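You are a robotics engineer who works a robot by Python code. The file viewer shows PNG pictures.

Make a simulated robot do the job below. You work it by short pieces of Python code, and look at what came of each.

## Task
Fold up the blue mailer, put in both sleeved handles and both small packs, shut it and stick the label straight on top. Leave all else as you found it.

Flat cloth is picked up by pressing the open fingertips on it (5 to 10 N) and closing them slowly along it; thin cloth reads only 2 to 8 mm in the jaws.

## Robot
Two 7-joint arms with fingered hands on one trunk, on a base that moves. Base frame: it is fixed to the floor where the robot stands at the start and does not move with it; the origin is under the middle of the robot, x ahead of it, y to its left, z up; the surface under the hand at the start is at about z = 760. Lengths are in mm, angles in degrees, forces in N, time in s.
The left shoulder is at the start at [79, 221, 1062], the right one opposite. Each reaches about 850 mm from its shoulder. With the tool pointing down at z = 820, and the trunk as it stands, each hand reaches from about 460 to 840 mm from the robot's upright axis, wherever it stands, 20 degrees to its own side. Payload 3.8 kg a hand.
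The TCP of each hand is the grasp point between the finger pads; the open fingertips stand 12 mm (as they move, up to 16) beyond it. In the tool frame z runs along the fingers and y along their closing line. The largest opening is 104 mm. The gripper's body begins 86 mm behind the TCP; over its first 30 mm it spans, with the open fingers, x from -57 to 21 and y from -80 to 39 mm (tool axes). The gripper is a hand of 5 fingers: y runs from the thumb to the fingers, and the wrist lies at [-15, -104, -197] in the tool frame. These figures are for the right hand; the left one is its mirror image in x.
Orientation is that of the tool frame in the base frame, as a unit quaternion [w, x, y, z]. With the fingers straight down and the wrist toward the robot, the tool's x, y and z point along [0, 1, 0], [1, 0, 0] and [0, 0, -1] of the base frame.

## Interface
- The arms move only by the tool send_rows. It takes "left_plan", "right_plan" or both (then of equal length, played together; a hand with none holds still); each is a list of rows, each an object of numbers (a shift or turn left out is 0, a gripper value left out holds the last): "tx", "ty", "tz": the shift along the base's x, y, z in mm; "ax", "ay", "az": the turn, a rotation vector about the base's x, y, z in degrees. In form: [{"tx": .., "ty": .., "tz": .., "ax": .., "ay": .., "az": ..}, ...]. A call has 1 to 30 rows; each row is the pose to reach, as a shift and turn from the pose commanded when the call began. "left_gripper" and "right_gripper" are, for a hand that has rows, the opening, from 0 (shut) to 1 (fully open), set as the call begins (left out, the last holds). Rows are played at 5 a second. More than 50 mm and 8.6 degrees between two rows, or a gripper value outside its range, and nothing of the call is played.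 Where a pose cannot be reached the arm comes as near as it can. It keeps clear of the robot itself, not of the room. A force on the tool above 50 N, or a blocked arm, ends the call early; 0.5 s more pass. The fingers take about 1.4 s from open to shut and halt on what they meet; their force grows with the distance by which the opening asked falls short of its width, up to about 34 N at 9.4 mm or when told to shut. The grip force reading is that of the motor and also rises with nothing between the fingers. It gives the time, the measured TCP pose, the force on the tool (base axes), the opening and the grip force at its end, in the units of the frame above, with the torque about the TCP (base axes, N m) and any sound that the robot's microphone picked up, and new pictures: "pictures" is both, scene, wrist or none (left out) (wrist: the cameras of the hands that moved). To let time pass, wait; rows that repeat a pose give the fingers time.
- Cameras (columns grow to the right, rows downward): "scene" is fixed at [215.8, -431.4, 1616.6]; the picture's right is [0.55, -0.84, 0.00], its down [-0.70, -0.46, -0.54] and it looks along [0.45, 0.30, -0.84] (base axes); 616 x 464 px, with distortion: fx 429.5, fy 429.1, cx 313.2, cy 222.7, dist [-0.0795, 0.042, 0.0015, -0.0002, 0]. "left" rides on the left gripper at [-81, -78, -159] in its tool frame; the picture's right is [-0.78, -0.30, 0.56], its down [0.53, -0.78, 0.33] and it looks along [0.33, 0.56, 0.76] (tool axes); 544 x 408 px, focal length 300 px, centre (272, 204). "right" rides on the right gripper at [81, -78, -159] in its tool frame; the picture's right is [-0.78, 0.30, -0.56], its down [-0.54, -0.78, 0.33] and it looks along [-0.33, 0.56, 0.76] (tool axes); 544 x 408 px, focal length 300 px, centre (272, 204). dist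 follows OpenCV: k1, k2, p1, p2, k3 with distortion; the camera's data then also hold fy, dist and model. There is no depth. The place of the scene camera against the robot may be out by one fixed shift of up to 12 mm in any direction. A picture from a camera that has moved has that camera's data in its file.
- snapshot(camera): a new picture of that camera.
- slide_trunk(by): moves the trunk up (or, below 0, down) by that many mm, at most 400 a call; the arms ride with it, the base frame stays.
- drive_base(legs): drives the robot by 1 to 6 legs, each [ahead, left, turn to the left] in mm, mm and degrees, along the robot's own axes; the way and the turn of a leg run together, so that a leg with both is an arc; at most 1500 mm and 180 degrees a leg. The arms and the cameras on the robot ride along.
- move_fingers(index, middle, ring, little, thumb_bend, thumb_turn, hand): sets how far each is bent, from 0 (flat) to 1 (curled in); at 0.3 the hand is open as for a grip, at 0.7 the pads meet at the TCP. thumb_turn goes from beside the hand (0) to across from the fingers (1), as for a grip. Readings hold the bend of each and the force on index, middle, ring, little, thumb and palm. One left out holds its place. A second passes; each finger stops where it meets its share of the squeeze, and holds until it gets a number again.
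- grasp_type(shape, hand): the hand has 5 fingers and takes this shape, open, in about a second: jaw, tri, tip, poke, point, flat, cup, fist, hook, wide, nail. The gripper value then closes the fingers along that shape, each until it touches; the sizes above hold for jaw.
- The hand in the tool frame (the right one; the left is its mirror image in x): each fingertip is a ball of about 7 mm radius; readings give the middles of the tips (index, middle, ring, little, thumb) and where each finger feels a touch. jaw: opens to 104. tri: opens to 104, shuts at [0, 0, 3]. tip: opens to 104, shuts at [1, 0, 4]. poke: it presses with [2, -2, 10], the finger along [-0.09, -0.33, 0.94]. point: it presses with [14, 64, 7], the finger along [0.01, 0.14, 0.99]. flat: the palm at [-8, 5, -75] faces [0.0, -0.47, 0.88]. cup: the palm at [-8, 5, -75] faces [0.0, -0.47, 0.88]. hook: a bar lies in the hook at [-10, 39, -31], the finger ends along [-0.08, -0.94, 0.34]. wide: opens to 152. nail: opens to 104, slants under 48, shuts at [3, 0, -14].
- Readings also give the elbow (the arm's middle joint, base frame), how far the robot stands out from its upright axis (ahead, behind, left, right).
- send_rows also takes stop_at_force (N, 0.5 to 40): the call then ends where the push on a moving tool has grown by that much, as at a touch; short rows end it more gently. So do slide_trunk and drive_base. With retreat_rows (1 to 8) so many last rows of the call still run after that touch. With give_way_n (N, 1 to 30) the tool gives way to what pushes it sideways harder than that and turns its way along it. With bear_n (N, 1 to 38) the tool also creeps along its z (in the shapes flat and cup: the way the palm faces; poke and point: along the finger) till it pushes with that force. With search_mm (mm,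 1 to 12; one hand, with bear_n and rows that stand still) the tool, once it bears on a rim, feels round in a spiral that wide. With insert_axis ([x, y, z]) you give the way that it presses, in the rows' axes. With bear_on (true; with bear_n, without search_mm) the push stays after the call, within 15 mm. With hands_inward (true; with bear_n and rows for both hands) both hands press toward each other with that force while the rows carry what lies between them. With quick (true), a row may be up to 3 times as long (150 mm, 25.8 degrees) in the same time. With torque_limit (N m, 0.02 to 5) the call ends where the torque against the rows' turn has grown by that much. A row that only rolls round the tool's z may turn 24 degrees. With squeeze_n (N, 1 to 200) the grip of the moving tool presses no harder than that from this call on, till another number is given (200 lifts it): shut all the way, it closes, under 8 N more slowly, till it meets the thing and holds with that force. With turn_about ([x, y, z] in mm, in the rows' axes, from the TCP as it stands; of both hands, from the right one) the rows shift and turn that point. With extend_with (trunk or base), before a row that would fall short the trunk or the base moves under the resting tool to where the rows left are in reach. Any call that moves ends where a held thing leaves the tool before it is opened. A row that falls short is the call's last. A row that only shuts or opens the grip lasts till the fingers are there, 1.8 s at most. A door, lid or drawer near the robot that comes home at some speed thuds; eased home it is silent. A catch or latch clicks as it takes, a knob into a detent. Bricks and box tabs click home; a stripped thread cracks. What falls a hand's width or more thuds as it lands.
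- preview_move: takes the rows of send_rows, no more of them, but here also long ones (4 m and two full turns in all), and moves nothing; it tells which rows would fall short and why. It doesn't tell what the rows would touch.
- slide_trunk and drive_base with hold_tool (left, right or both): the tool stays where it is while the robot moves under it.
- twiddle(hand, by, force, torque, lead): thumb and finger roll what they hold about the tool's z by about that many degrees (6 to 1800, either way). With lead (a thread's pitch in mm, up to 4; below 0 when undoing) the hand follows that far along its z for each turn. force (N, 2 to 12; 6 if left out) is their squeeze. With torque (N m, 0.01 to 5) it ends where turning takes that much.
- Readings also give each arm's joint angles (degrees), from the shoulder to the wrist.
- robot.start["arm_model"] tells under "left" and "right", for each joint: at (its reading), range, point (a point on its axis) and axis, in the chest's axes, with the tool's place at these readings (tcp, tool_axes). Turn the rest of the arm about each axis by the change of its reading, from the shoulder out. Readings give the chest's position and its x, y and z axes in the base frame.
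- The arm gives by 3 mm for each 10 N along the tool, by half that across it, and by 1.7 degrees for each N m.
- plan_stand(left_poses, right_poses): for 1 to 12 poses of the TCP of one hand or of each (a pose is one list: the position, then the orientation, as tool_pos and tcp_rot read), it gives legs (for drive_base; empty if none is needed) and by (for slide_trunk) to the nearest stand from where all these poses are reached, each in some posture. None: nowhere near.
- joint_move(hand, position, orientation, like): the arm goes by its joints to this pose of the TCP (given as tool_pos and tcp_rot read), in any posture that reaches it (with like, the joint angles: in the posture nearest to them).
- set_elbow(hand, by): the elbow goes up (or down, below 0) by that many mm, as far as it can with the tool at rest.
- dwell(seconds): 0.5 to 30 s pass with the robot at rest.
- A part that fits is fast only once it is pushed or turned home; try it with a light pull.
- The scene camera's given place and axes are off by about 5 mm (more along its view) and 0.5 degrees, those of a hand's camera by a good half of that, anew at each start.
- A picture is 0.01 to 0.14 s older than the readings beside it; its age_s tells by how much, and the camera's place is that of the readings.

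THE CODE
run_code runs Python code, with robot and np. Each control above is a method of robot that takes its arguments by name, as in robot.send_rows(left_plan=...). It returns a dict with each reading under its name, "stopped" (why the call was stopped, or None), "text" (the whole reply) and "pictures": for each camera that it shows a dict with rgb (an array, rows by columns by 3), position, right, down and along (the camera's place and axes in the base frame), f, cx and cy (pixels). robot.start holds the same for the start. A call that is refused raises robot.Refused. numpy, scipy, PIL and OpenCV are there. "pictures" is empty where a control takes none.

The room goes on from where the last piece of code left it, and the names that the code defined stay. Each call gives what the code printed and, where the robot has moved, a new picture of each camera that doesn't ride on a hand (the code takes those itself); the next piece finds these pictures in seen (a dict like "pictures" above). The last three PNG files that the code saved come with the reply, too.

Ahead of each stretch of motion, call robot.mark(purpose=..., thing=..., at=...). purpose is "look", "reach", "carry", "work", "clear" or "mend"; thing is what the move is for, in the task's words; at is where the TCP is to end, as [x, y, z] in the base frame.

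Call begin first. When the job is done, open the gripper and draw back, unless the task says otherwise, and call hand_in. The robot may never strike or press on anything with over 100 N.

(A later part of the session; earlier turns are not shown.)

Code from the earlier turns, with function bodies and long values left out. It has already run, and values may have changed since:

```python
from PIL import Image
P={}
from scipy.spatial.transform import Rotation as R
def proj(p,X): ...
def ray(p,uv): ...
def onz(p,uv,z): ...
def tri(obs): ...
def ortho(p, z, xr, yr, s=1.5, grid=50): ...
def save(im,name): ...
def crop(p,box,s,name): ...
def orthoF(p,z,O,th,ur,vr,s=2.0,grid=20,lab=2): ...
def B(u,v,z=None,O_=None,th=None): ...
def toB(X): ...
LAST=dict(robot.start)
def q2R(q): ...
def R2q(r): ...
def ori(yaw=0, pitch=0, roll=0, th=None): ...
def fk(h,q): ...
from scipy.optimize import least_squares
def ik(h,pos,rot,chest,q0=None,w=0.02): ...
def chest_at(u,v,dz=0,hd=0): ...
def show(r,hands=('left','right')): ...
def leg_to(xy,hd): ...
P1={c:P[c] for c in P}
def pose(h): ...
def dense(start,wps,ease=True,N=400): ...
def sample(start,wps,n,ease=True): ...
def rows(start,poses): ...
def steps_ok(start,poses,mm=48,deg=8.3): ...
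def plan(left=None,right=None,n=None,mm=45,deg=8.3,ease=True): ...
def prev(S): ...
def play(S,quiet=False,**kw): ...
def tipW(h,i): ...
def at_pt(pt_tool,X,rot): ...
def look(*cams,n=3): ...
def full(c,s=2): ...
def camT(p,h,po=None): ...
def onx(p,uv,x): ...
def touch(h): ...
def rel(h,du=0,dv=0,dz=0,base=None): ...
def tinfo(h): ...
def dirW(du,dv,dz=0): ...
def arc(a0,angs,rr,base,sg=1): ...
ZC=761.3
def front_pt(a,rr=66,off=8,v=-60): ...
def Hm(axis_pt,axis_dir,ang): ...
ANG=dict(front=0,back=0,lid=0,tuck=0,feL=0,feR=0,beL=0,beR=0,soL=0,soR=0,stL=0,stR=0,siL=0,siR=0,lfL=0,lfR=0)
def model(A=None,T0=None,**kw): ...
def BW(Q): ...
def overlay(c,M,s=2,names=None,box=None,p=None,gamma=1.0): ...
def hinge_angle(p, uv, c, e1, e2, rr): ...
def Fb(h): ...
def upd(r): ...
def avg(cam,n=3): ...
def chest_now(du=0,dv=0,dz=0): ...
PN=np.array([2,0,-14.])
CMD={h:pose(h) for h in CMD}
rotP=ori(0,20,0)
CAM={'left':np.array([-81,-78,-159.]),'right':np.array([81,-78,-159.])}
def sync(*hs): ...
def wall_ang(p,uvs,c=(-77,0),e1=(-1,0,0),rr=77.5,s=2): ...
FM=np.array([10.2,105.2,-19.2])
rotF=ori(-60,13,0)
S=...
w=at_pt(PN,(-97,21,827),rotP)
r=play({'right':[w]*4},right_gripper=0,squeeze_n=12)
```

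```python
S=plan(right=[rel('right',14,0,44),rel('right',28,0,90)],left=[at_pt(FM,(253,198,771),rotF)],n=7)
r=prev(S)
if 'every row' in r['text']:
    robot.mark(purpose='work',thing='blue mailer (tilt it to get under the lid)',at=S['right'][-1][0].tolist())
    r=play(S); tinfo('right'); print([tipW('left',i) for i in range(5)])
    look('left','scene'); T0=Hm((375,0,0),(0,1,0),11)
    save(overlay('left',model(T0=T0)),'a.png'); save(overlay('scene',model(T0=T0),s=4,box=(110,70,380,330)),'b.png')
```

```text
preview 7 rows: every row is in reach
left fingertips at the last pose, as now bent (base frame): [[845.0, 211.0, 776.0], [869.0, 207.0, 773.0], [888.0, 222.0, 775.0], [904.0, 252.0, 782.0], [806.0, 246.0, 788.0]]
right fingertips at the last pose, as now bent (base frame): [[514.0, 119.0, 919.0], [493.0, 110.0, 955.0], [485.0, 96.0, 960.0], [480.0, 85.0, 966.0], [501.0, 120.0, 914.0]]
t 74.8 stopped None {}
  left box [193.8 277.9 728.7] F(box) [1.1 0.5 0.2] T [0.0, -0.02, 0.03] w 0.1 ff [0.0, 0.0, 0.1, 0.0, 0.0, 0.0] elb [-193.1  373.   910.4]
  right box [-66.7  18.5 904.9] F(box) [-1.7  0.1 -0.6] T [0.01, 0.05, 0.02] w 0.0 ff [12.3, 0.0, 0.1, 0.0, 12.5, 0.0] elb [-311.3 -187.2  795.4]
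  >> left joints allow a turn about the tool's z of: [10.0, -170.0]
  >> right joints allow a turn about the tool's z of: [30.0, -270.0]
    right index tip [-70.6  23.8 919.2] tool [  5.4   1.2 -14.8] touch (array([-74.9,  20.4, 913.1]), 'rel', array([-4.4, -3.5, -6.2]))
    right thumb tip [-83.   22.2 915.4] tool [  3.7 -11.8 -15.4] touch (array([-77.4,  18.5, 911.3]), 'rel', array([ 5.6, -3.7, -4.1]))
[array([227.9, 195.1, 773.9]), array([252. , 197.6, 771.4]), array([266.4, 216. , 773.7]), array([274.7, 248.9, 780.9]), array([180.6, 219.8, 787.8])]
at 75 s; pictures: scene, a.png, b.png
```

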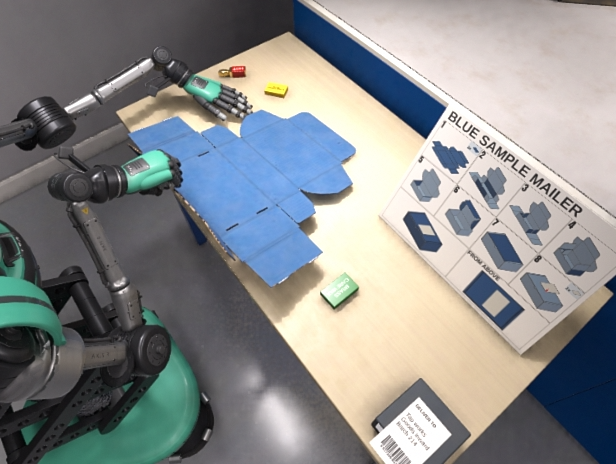

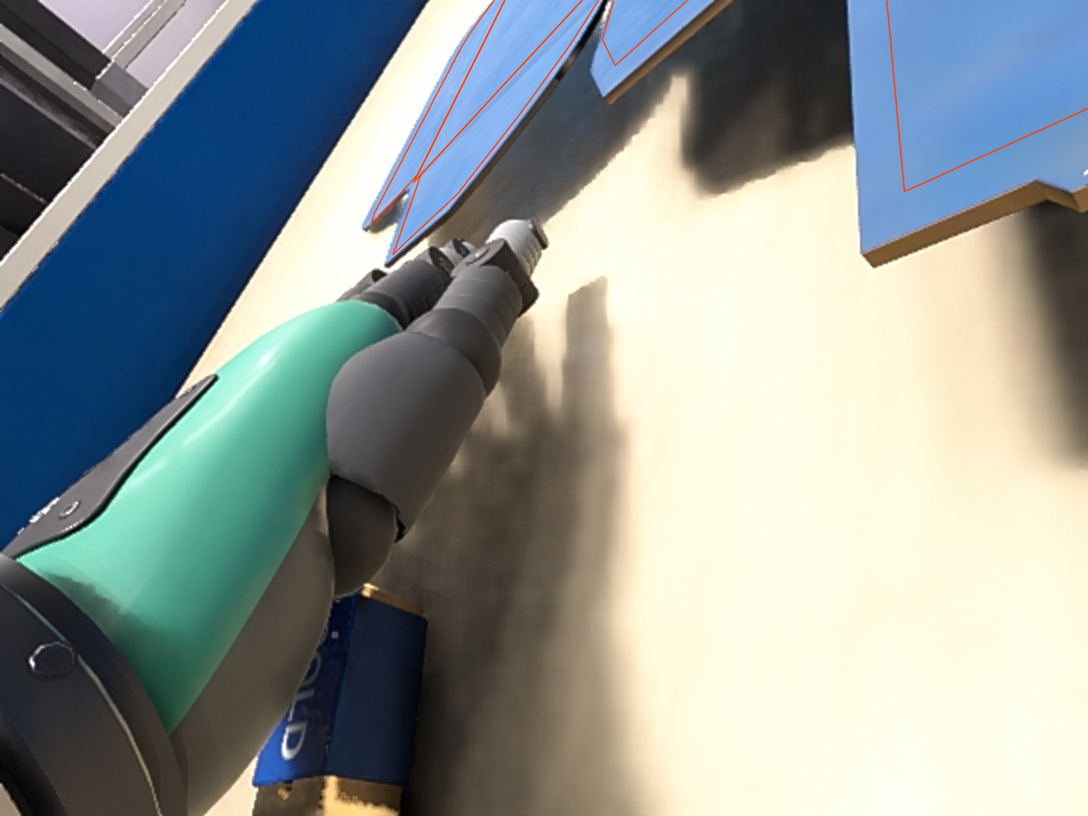

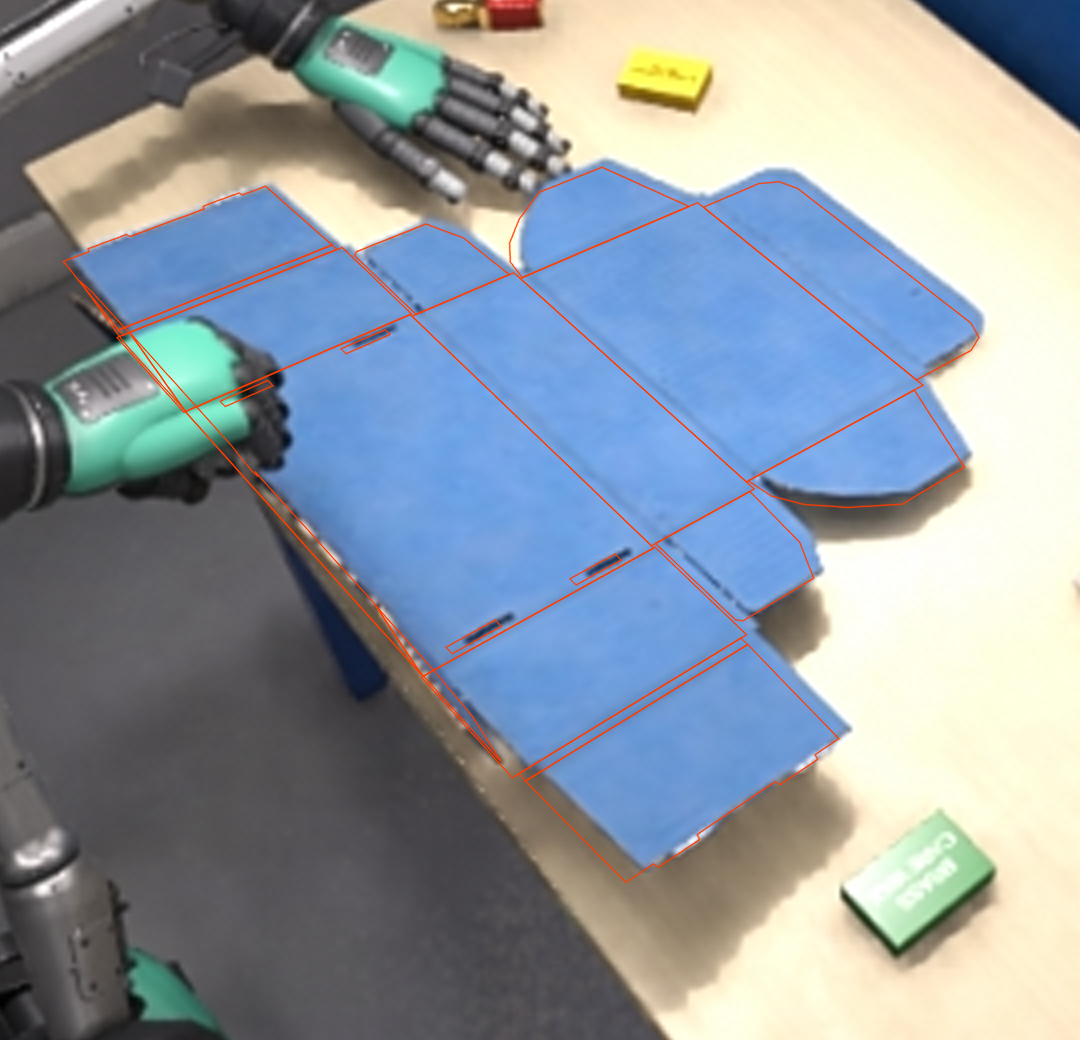

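```python
robot.mark(purpose='reach',thing='blue mailer (fingers under the lid)',at=rel('left',5,-42,-1)[0].tolist())
S=plan(left=[rel('left',5,-42,-1)],n=4); prev(S)
r=play(S); print([tipW('left',i) for i in range(5)], LAST['left_touch'])
look('left'); full('left')
ok=np.linalg.norm(LAST['left_force'])<2.5
if ok:
    robot.mark(purpose='carry',thing='blue mailer (set its front down)',at=rel('right',-30,0,-86)[0].tolist())
    r=play(plan(right=[rel('right',-14,0,-44),rel('right',-30,0,-86)],n=6)); tinfo('right'); print(LAST['left_touch'])
    look('left','right','scene'); 
    save(overlay('right',model(back=12)),'a.png'); save(overlay('scene',model(back=12),s=4,box=(110,70,380,330)),'b.png')
```

```text
preview 4 rows: every row is in reach
left fingertips at the last pose, as now bent (base frame): [[840.0, 169.0, 774.0], [864.0, 165.0, 772.0], [882.0, 180.0, 774.0], [898.0, 210.0, 781.0], [800.0, 204.0, 787.0]]
t 76.0 stopped None {}
  left box [199.3 236.9 728.5] F(box) [-0.3 -0.7  0.2] T [0.04, -0.02, 0.03] w 0.1 ff [0.0, 0.3, 0.0, 0.0, 0.1, 0.0] elb [-190.9  353.6  906.6]
  right box [-66.6  18.3 904.8] F(box) [-0.8 -0.6 -1. ] T [0.01, 0.0, -0.02] w 0.0 ff [13.1, 0.0, 0.0, 0.0, 13.3, 0.1] elb [-311.3 -187.2  795.4]
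  >> left joints allow a turn about the tool's z of: [10.0, -160.0]
[array([233.4, 154. , 773.5]), array([258.4, 156.3, 772.2]), array([272. , 174.9, 773.3]), array([280.2, 207.7, 780.6]), array([186.2, 178.6, 787.5])] None
t 77.5 stopped None {}
  left box [199.3 237.4 728.7] F(box) [ 0.5 -0.2  0.1] T [0.03, -0.01, -0.03] w 0.1 ff [0.5, 0.1, 0.1, 0.0, 0.0, 0.0] elb [-189.   357.9  904.5]
  right box [-95.6  17.8 818.2] F(box) [0.3 0.2 1. ] T [-0.03, -0.04, -0.01] w 0.0 ff [12.6, 0.0, 0.0, 0.1, 12.3, 0.0] elb [-375.9 -240.6  779.7]
  >> right joints allow a turn about the tool's z of: [50.0, -280.0]
    right index tip [-100.4   23.2  832.2] tool [  5.4   0.4 -14.8] touch (array([-104. ,   19.8,  825.7]), 'rel', array([-3.7, -3.4, -6.6]))
    right thumb tip [-112.8   20.3  826. ] tool [  2.5 -13.4 -13.3] touch (array([-108.7,   19.7,  829.1]), 'rel', array([ 4.1, -0.6,  3. ]))
[[-17.5, 98.7, -31.2], None, None, None, None]
at 78 s; pictures: scene, left.png, a.png, b.png
```

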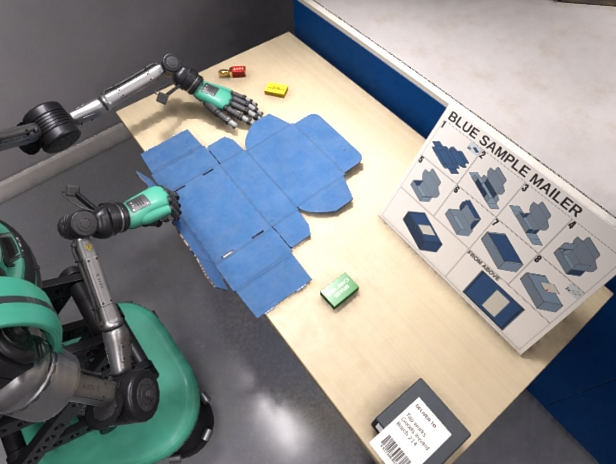

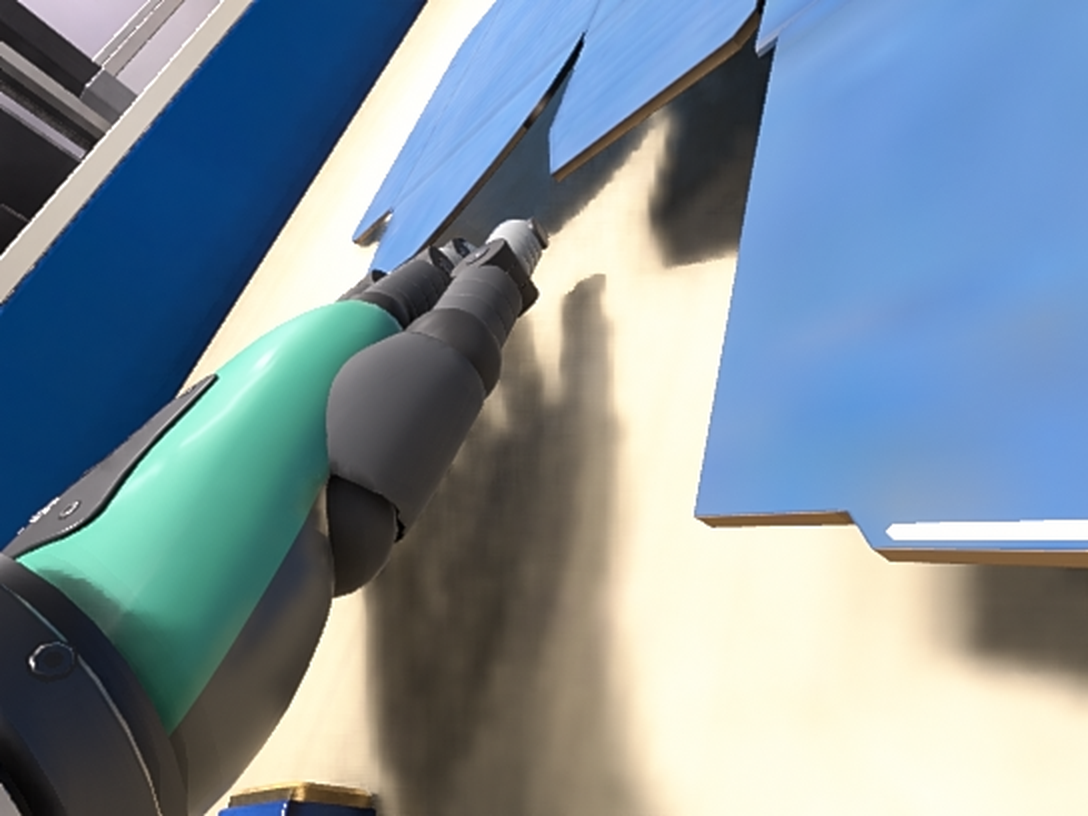

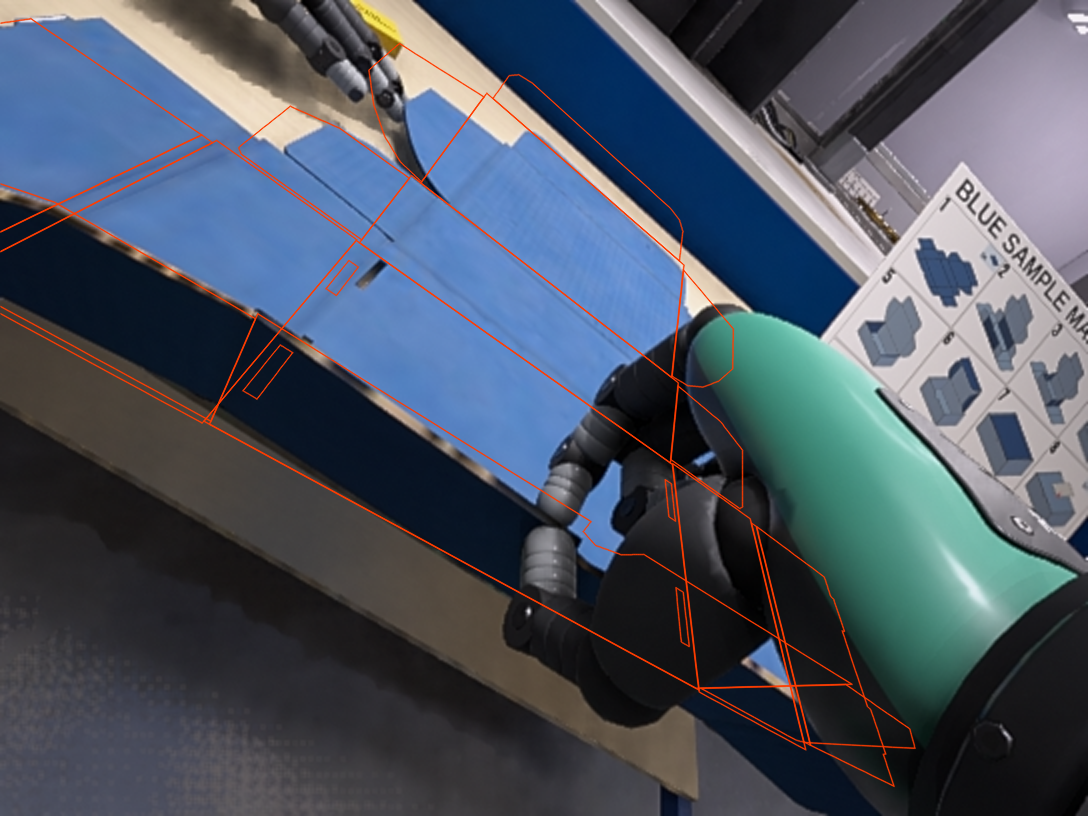

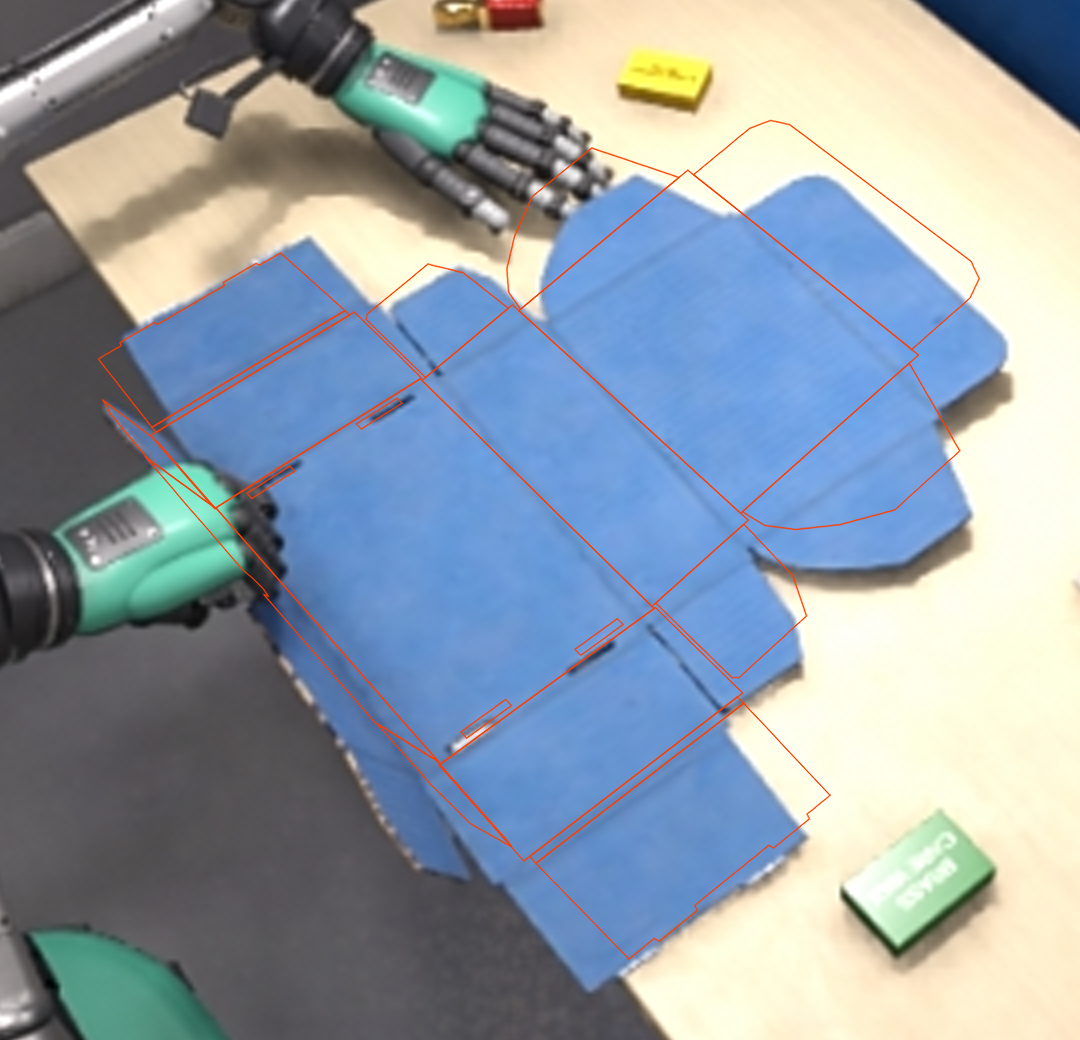

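```python
def T6(x):
    T=np.eye(4); T[:3,:3]=R.from_euler('zyx',x[3:6],degrees=True).as_matrix(); T[:3,3]=x[:3]; return T
def fit(obs,free=(),x0=None,pose_free=(0,1,3),A=None):
    # obs: (picture, panel, vertex index, pixel)
    A=dict(A or ANG); base=np.zeros(6) if x0 is None else np.array(x0,float)
    def un(x):
        b=base.copy(); b[list(pose_free)]=x[:len(pose_free)]; a=dict(A); a.update({k:v for k,v in zip(free,x[len(pose_free):])}); return b,a
    def f(x):
        b,a=un(x); M=model(a,T0=T6(b))
        return np.concatenate([proj(p,B(*M[n][i]))-np.array(uv) for p,n,i,uv in obs])
    s=least_squares(f,np.r_[base[list(pose_free)],[A[k] for k in free]]); b,a=un(s.x)
    print('pose',b,{k:round(a[k],1) for k in free},'res',np.round(f(s.x).reshape(-1,2),1).tolist()); return b,a
def px(x,y,s=2,o=(0,0)): return (o[0]+(x+0.5)/s-0.5,o[1]+(y+0.5)/s-0.5)
sc=P['scene'];rc=P['right']; q=lambda x,y:px(x,y,4,(110,70))
obs=[(sc,'siR',1,q(591,991)),(sc,'siR',10,q(806,836)),(sc,'siL',10,q(309,238)),(sc,'lfR',5,q(971,516)),(sc,'lfL',5,q(637,175)),(sc,'beR',3,q(801,663)),(sc,'lid',0,q(750,548)),(sc,'lid',3,q(546,322)),
     (rc,'lfL',5,px(431,90)),(rc,'siL',10,px(103,18)),(rc,'beL',3,px(327,122)),(rc,'lid',3,px(445,199)),(rc,'base',2,px(392,241))]
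b,a=fit(obs,free=('back',),pose_free=(0,1,2,3,4,5),A=dict(ANG,back=3))
M=model(a,T0=T6(b)); print(M['lfL'],M['beL'],M['base'],M['siL'][[1,10]]); print([tipW('left',i) for i in range(5)])
save(overlay('right',M,s=5,box=(120,0,280,120)),'a.png'); save(overlay('scene',M,s=10,box=(190,80,300,170)),'b.png'); save(overlay('left',M),'c.png')
```

```text
pose [-2.5 -7.2  3.7 -4.9 -1.5  0.7] {'back': np.float64(3.4)} res [[-0.5, 0.2], [0.4, 0.6], [1.2, -0.1], [0.7, -0.2], [0.5, 0.7], [0.5, -1.4], [-0.5, 0.1], [0.3, 0.4], [-1.1, -0.6], [-1.2, -0.5], [2.0, -0.1], [1.6, 1.6], [-1.5, -0.2]]
[[162.1  89.8 775.2]
 [166.6 106.5 775.7]
 [178.9 121.5 776.8]
 [200.2 136.7 778.8]
 [230.4 151.1 781.4]
 [284.  146.4 786. ]
 [301.1  77.7 786.9]] [[ 87.3 103.4 768.9]
 [ 93.2 172.2 770. ]
 [ 96.4 174.9 770.2]
 [149.1 170.3 774.7]
 [158.8 144.3 775.3]
 [157.8  97.2 774.8]] [[ -89.5 -120.1  761.3]
 [  63.9 -133.4  765.1]
 [  84.5  105.7  768.7]
 [ -68.9  119.   764.9]] [[-49.2 277.8 767.5]
 [ 92.3 265.6 771. ]]
[array([233.1, 154.7, 775.3]), array([258.4, 156.8, 772.4]), array([271.9, 175.4, 773.5]), array([280.2, 208.3, 780.8]), array([186.2, 179.1, 787.7])]
at 78 s; pictures: a.png, b.png, c.png
```

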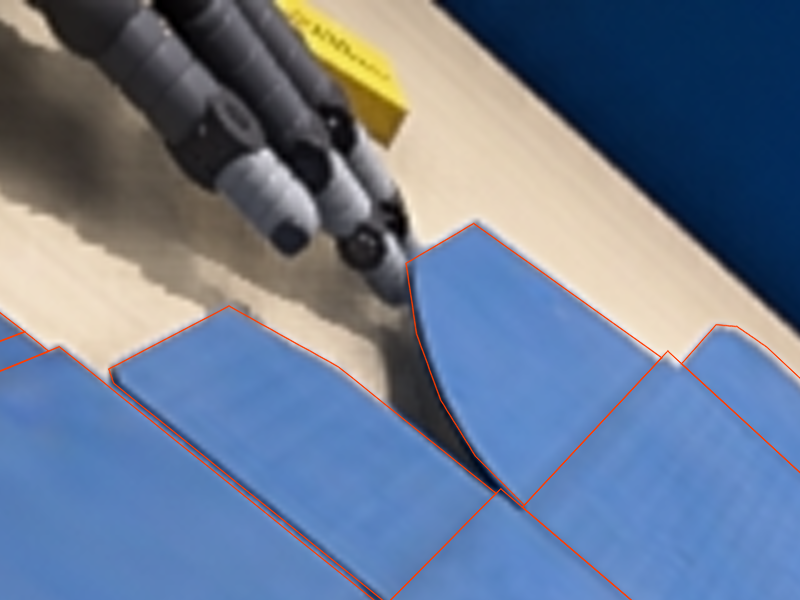

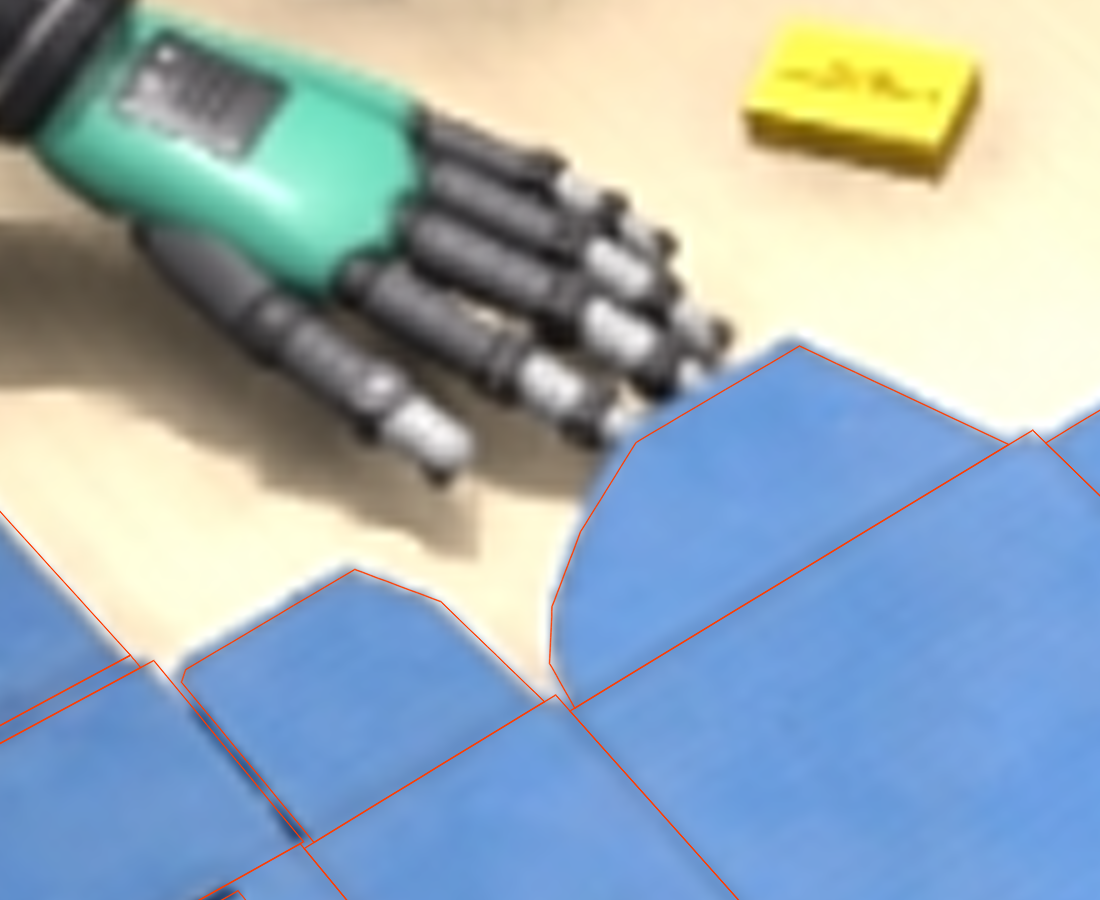

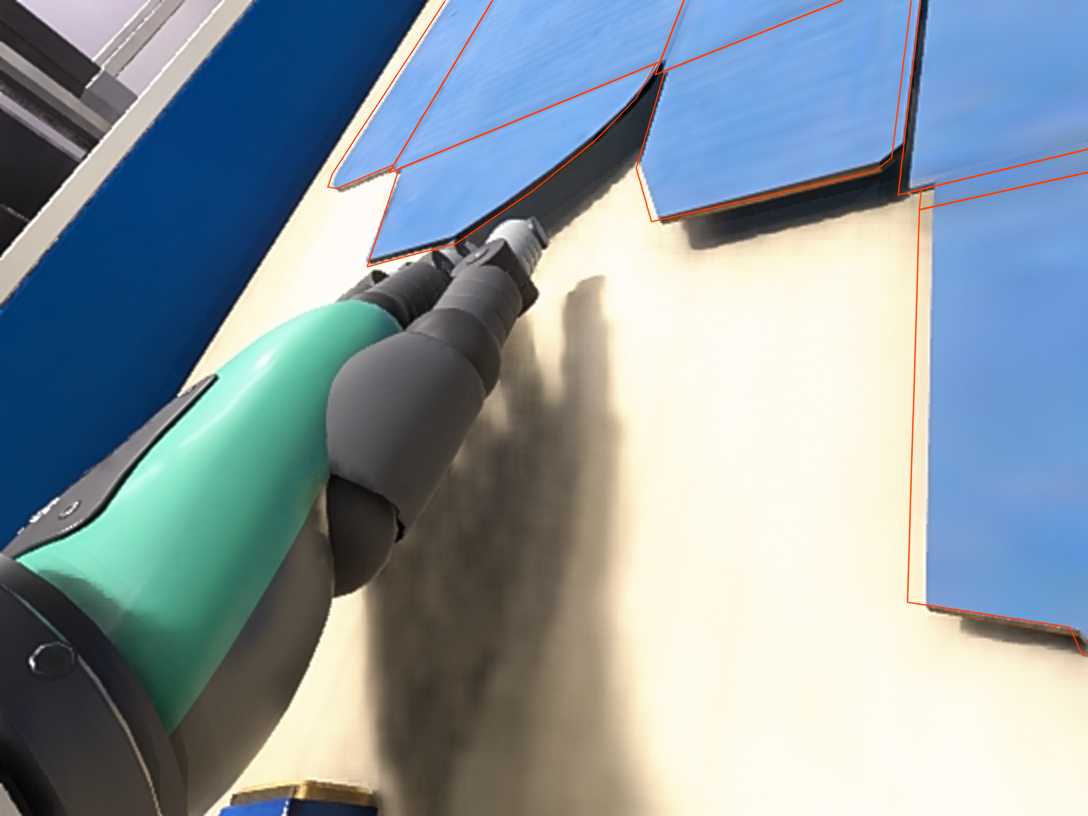

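```python
robot.mark(purpose='mend',thing='blue mailer (lever the lid up)',at=rel('right',1.5,0,-5)[0].tolist())
S=plan(right=[rel('right',1.6,0,-5)],n=3); S['right']=[CMD['right']]+S['right']
r=play(S,squeeze_n=22,right_gripper=0); tinfo('right'); print(LAST['left_touch'])
look('left','right','scene')
save(overlay('right',M),'a.png'); save(overlay('scene',M,s=4,box=(110,70,380,330)),'b.png'); save(overlay('left',M),'c.png')
```

```text
t 78.8 stopped None {}
  left box [199.1 236.5 728.8] F(box) [-0.9  0.7 -0.7] T [0.01, -0.05, 0.0] w 0.1 ff [0.2, 0.1, 0.0, 0.1, 0.0, 0.0] elb [-189.   357.9  904.5]
  right box [-94.3  18.  815.7] F(box) [-2.  -2.4  5.4] T [0.0, -0.02, -0.04] w 0.0 ff [23.3, 0.0, 0.0, 0.1, 22.9, 0.0] elb [-381.3 -242.5  780.3]
  >> right joints allow a turn about the tool's z of: [50.0, -280.0]
    right index tip [-99.   23.3 829.8] tool [  5.4   0.4 -14.8] touch (array([-102.3,   20.2,  823.4]), 'rel', array([-3.3, -3.1, -6.3]))
    right thumb tip [-111.5   20.5  823.6] tool [  2.5 -13.4 -13.3] touch (array([-106.8,   19.2,  823.3]), 'rel', array([ 4.7, -1.3, -0.3]))
None
at 79 s; pictures: scene, a.png, b.png, c.png
```

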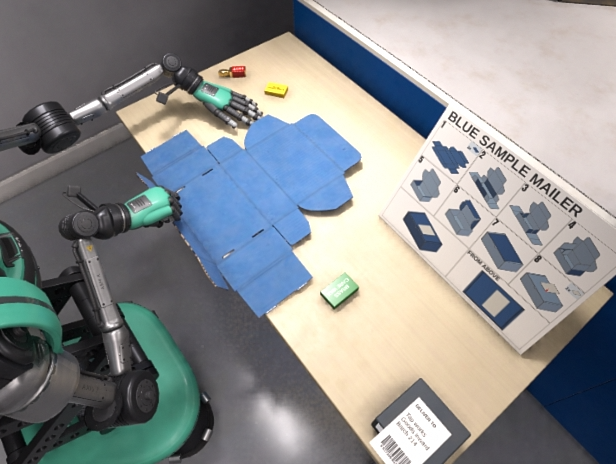

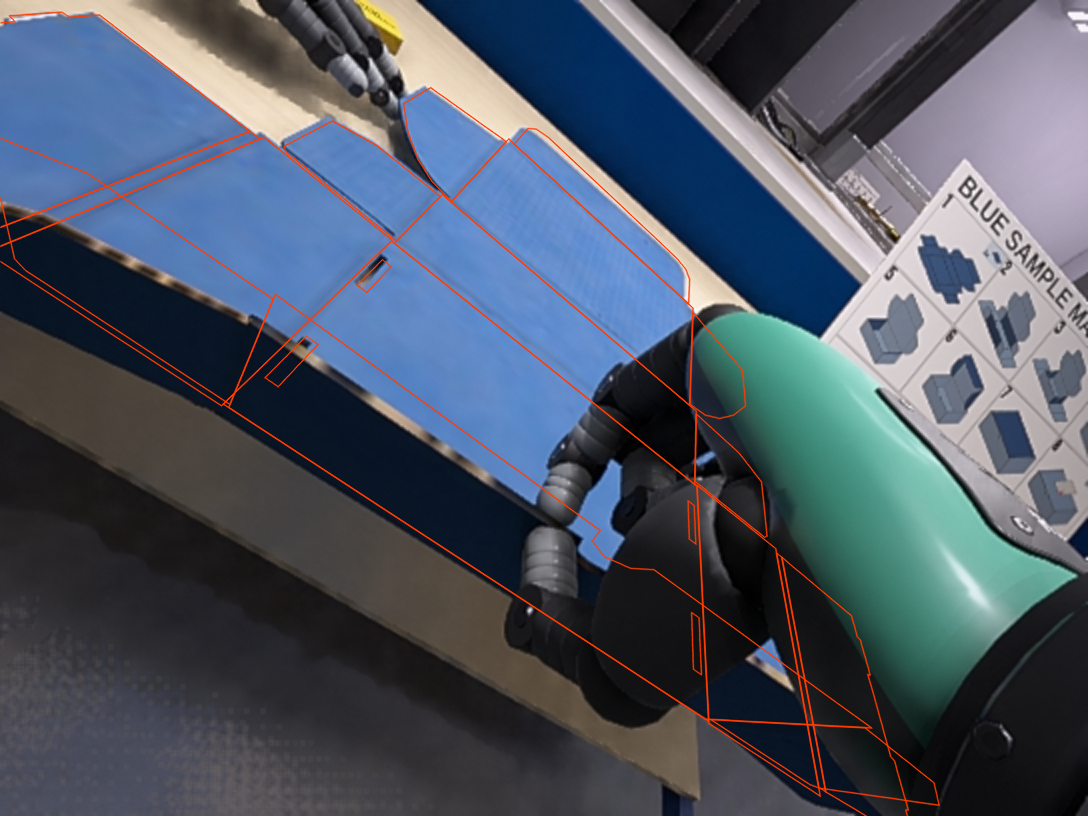

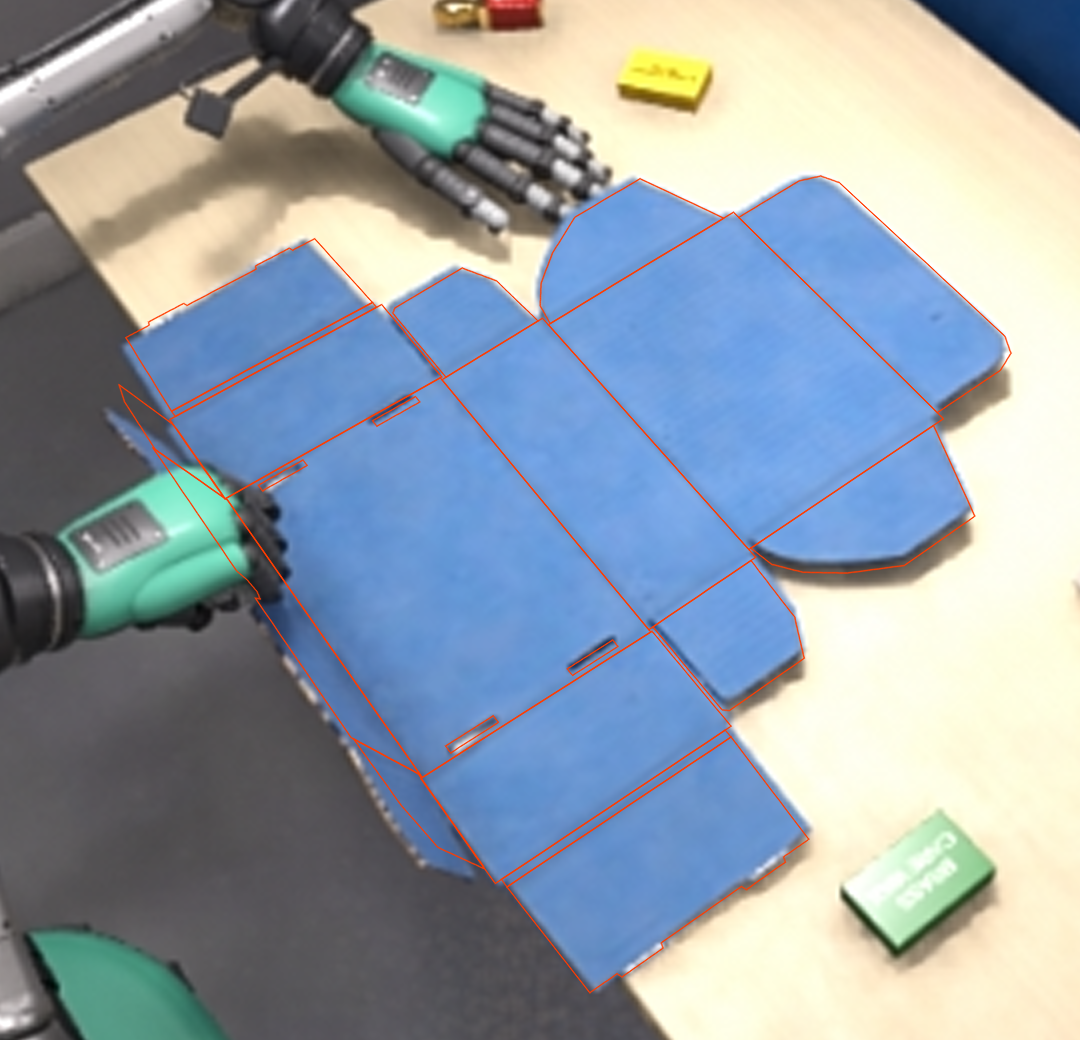

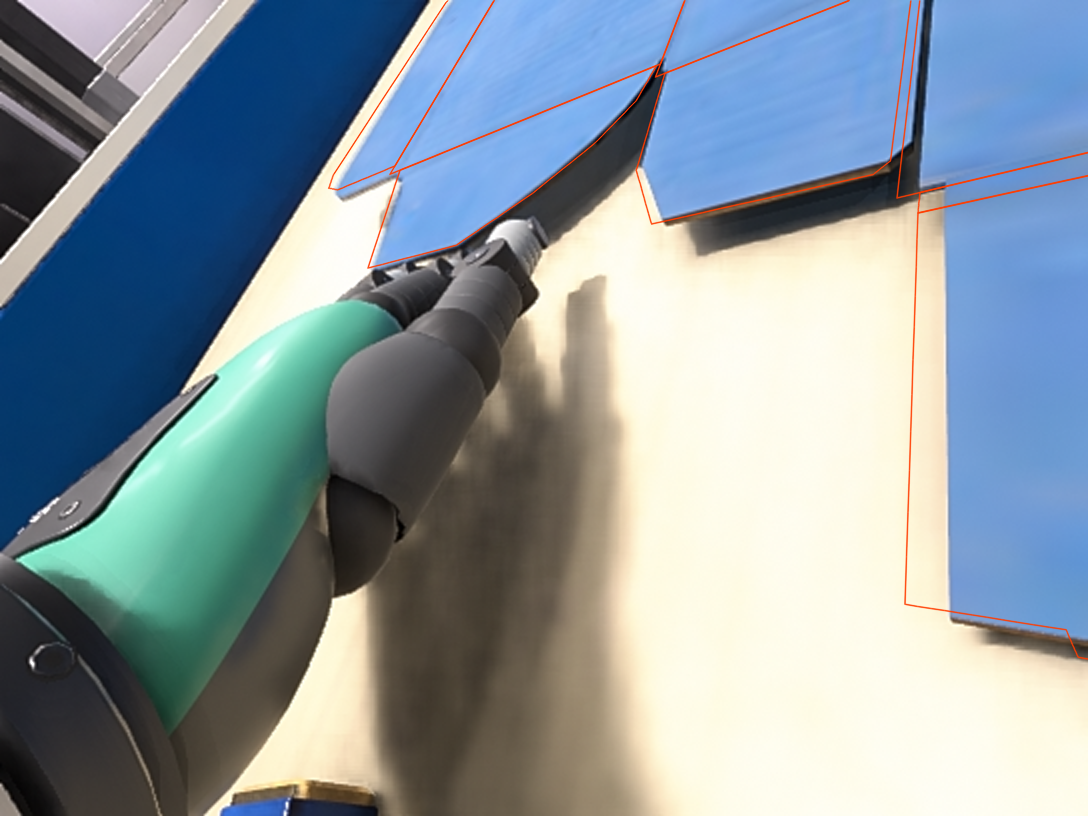

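```python
robot.mark(purpose='mend',thing='blue mailer (lever the lid up)',at=rel('right',1.5,0,-5)[0].tolist())
r=play(plan(right=[rel('right',1.8,0,-5)],n=3)); tinfo('right'); print(LAST['left_touch'])
look('left','right','scene')
save(overlay('right',M),'a.png'); save(overlay('scene',M,s=4,box=(110,70,380,330)),'b.png'); save(overlay('left',M),'c.png')
```

```text
t 79.9 stopped None {}
  left box [198.8 236.5 729. ] F(box) [ 0.2 -0.3 -0.4] T [0.01, 0.01, 0.02] w 0.1 ff [0.1, 0.0, 0.0, 0.0, 0.0, 0.0] elb [-189.   357.9  904.5]
  right box [-93.9  17.6 811.8] F(box) [-3.7 -0.3  8. ] T [0.04, 0.02, -0.07] w 0.0 ff [24.6, 0.0, 0.0, 0.1, 24.9, 0.0] elb [-382.  -241.5  778.8]
  >> right joints allow a turn about the tool's z of: [50.0, -280.0]
    right index tip [-98.6  22.9 825.9] tool [  5.4   0.4 -14.8] touch (array([-103.8,   21. ,  819.3]), 'rel', array([-5.2, -1.9, -6.6]))
    right thumb tip [-111.    20.1  819.7] tool [  2.5 -13.4 -13.3] touch (array([-106.2,   17.6,  818.8]), 'rel', array([ 4.9, -2.4, -0.9]))
None
at 80 s; pictures: scene, a.png, b.png, c.png
```

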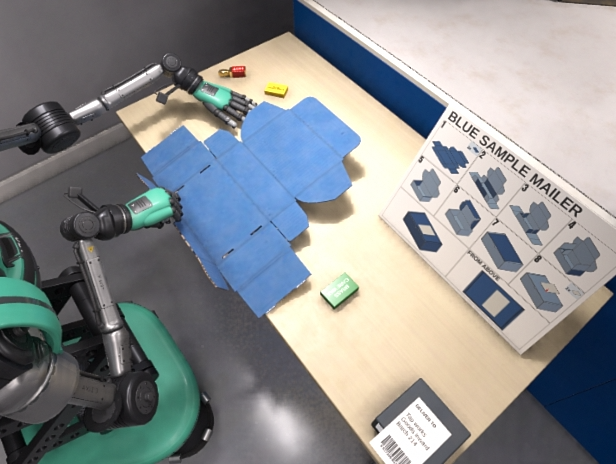

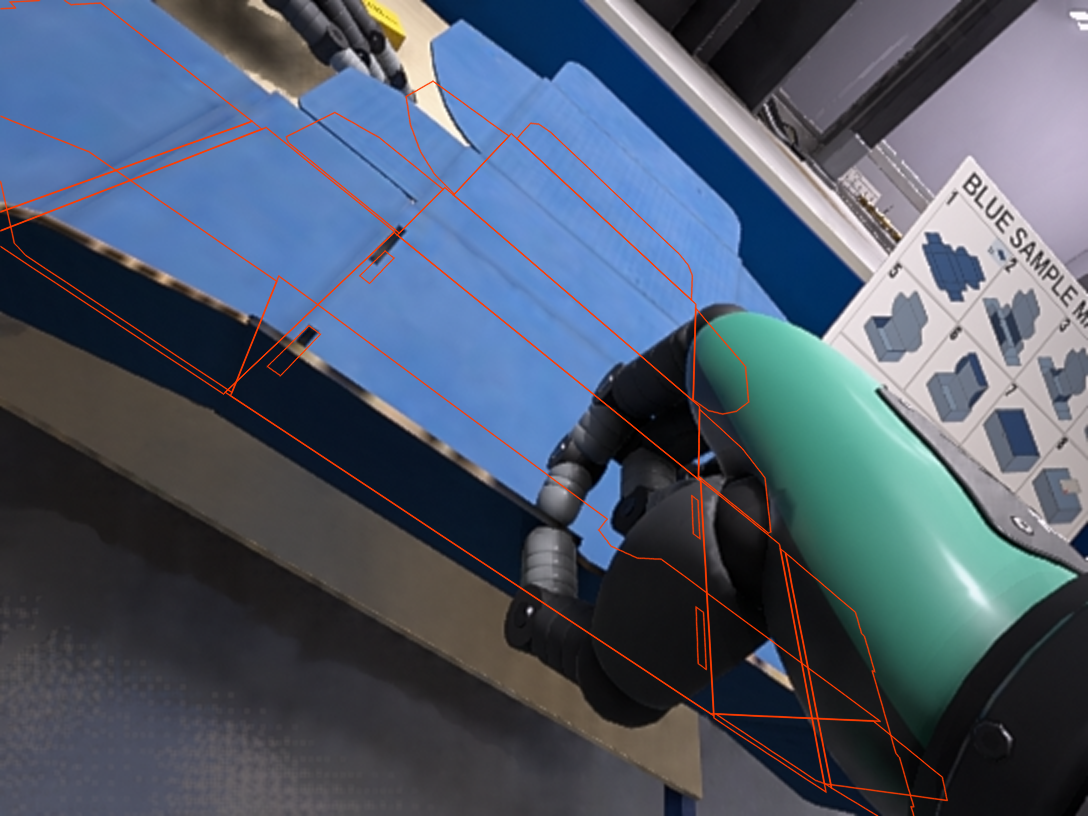

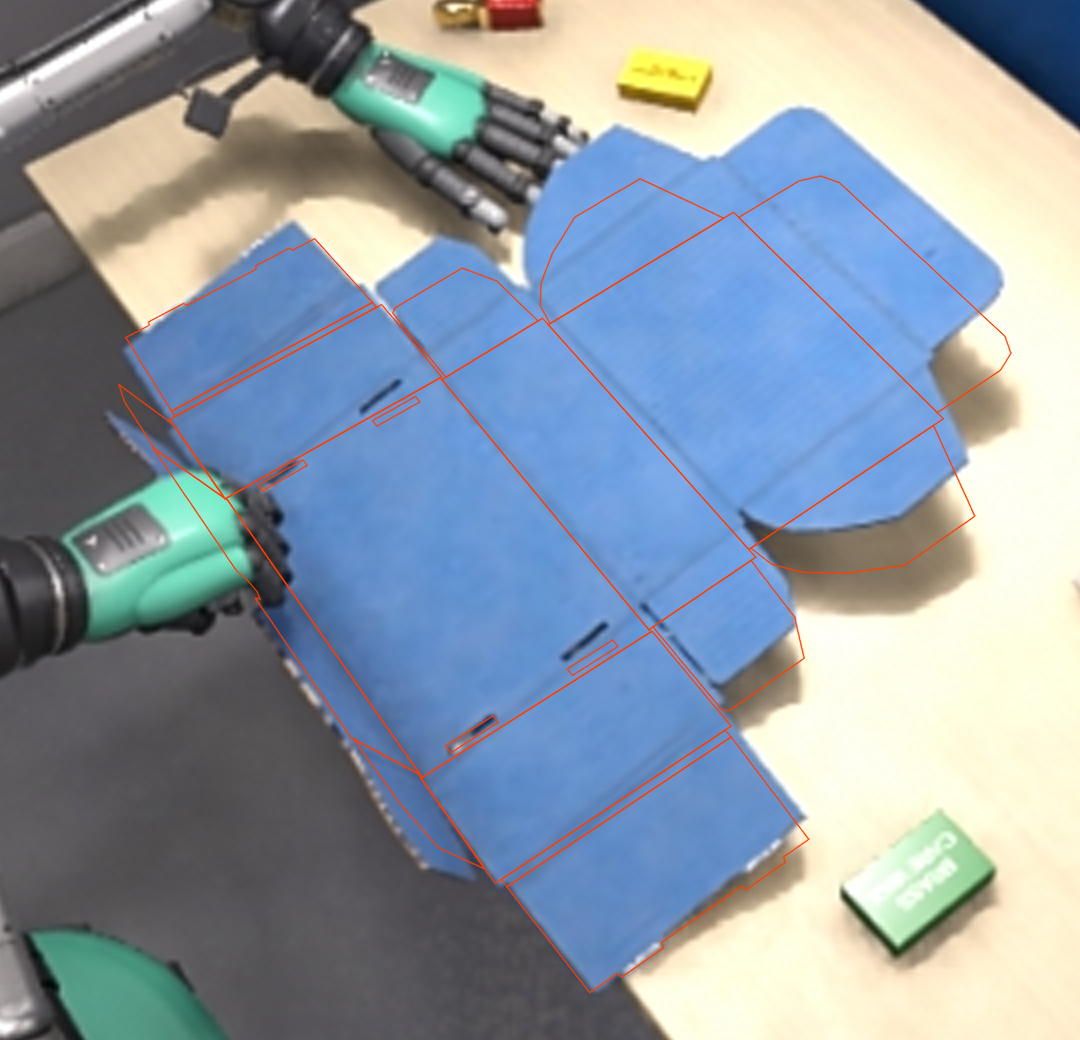

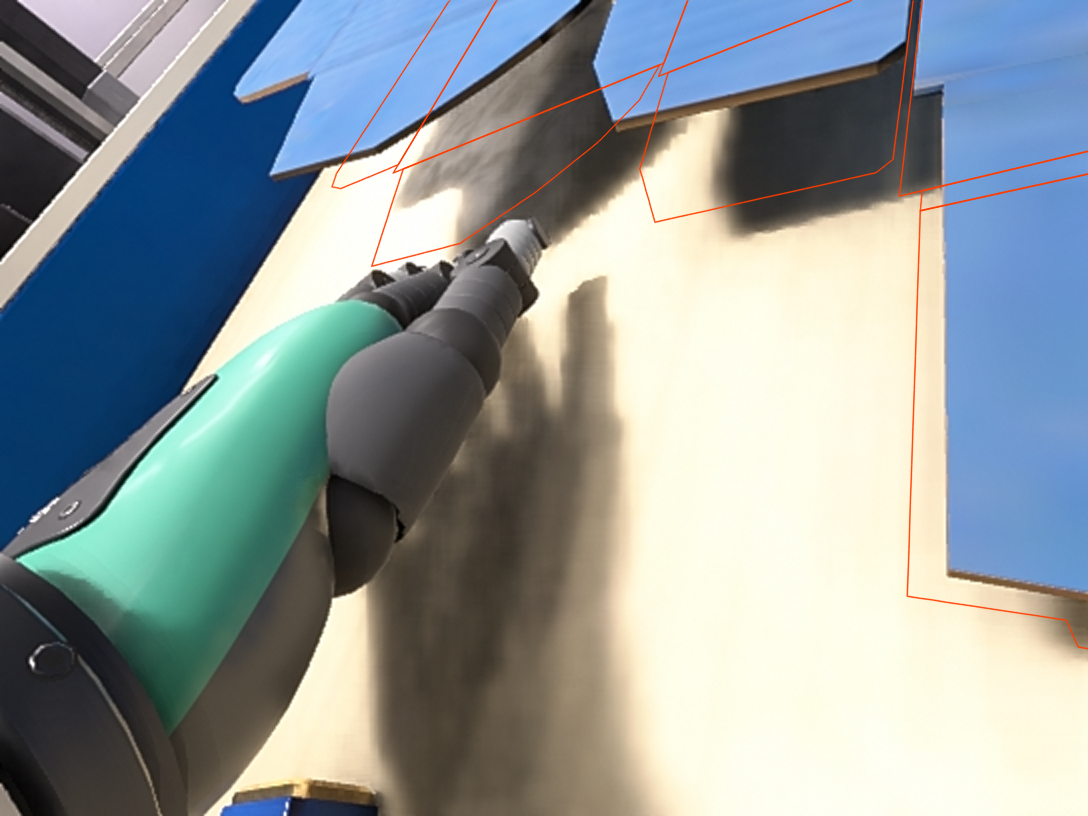

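```python
O=B(-2.5,-7.2); TH=-19.4
FI=np.array([-12.3,95.8,-24.9])
sync('left')
Lw=at_pt(FI,(236,147,783),ori(-55,27,0))
S=plan(left=[Lw],n=5); r=prev(S)
p,qq=Lw; print('cam',toB(p+qq.apply(CAM['left'])),'wrist',toB(p+qq.apply([15,-104,-197])),'palm',toB(p+qq.apply([8,5,-75])),'thumb base',toB(p+qq.apply([-15,-35,-105])))
print('cold handle',[toB(onz(P['left'],px(*uv),z)) for uv,z in (((240,795),790),((370,795),790))])
```

```text
preview 5 rows: every row is in reach
left fingertips at the last pose, as now bent (base frame): [[843.0, 133.0, 778.0], [869.0, 128.0, 783.0], [886.0, 143.0, 783.0], [902.0, 173.0, 783.0], [803.0, 169.0, 785.0]]
cam [ 56.  284.3 823.6] wrist [111.4 372.5 845.6] palm [193.2 243.5 786.4] thumb base [146.1 270.7 795. ]
cold handle [array([183., 346., 790.]), array([143.7, 332.2, 790. ])]
at 80 s; pictures: scene
```

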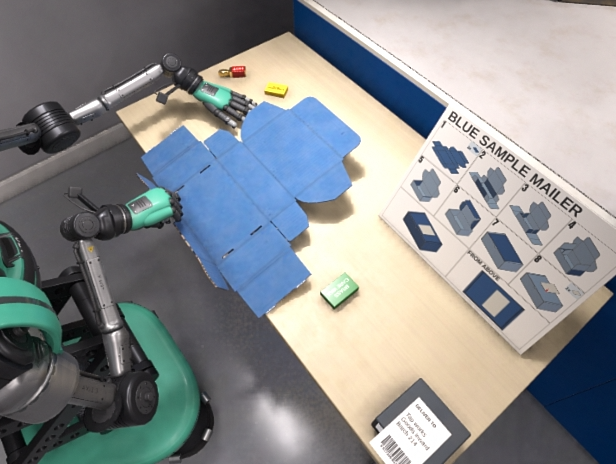

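```python
Pl_now=P['left']
a=Image.fromarray(P1['left']['rgb']).crop((230,170,310,250)).resize((720,720),Image.LANCZOS)
b_=Image.fromarray(P1['scene']['rgb']).crop((180,72,228,120)).resize((720,720),Image.LANCZOS)
W=Image.new('RGB',(1440,720));W.paste(a,(0,0));W.paste(b_,(720,0));W.save('a.png')
for z in (780,790,800): print(z,toB(onz(P1['left'],px(535,402),z)),toB(onz(P['scene'],(206.5,93),z)))
```

```text
780 [174.6 362.1 780. ] [180.5 368.6 780. ]
790 [167.1 357.4 790. ] [176.3 356.9 790. ]
800 [159.7 352.7 800. ] [172.  345.2 800. ]
at 80 s; pictures: a.png
```

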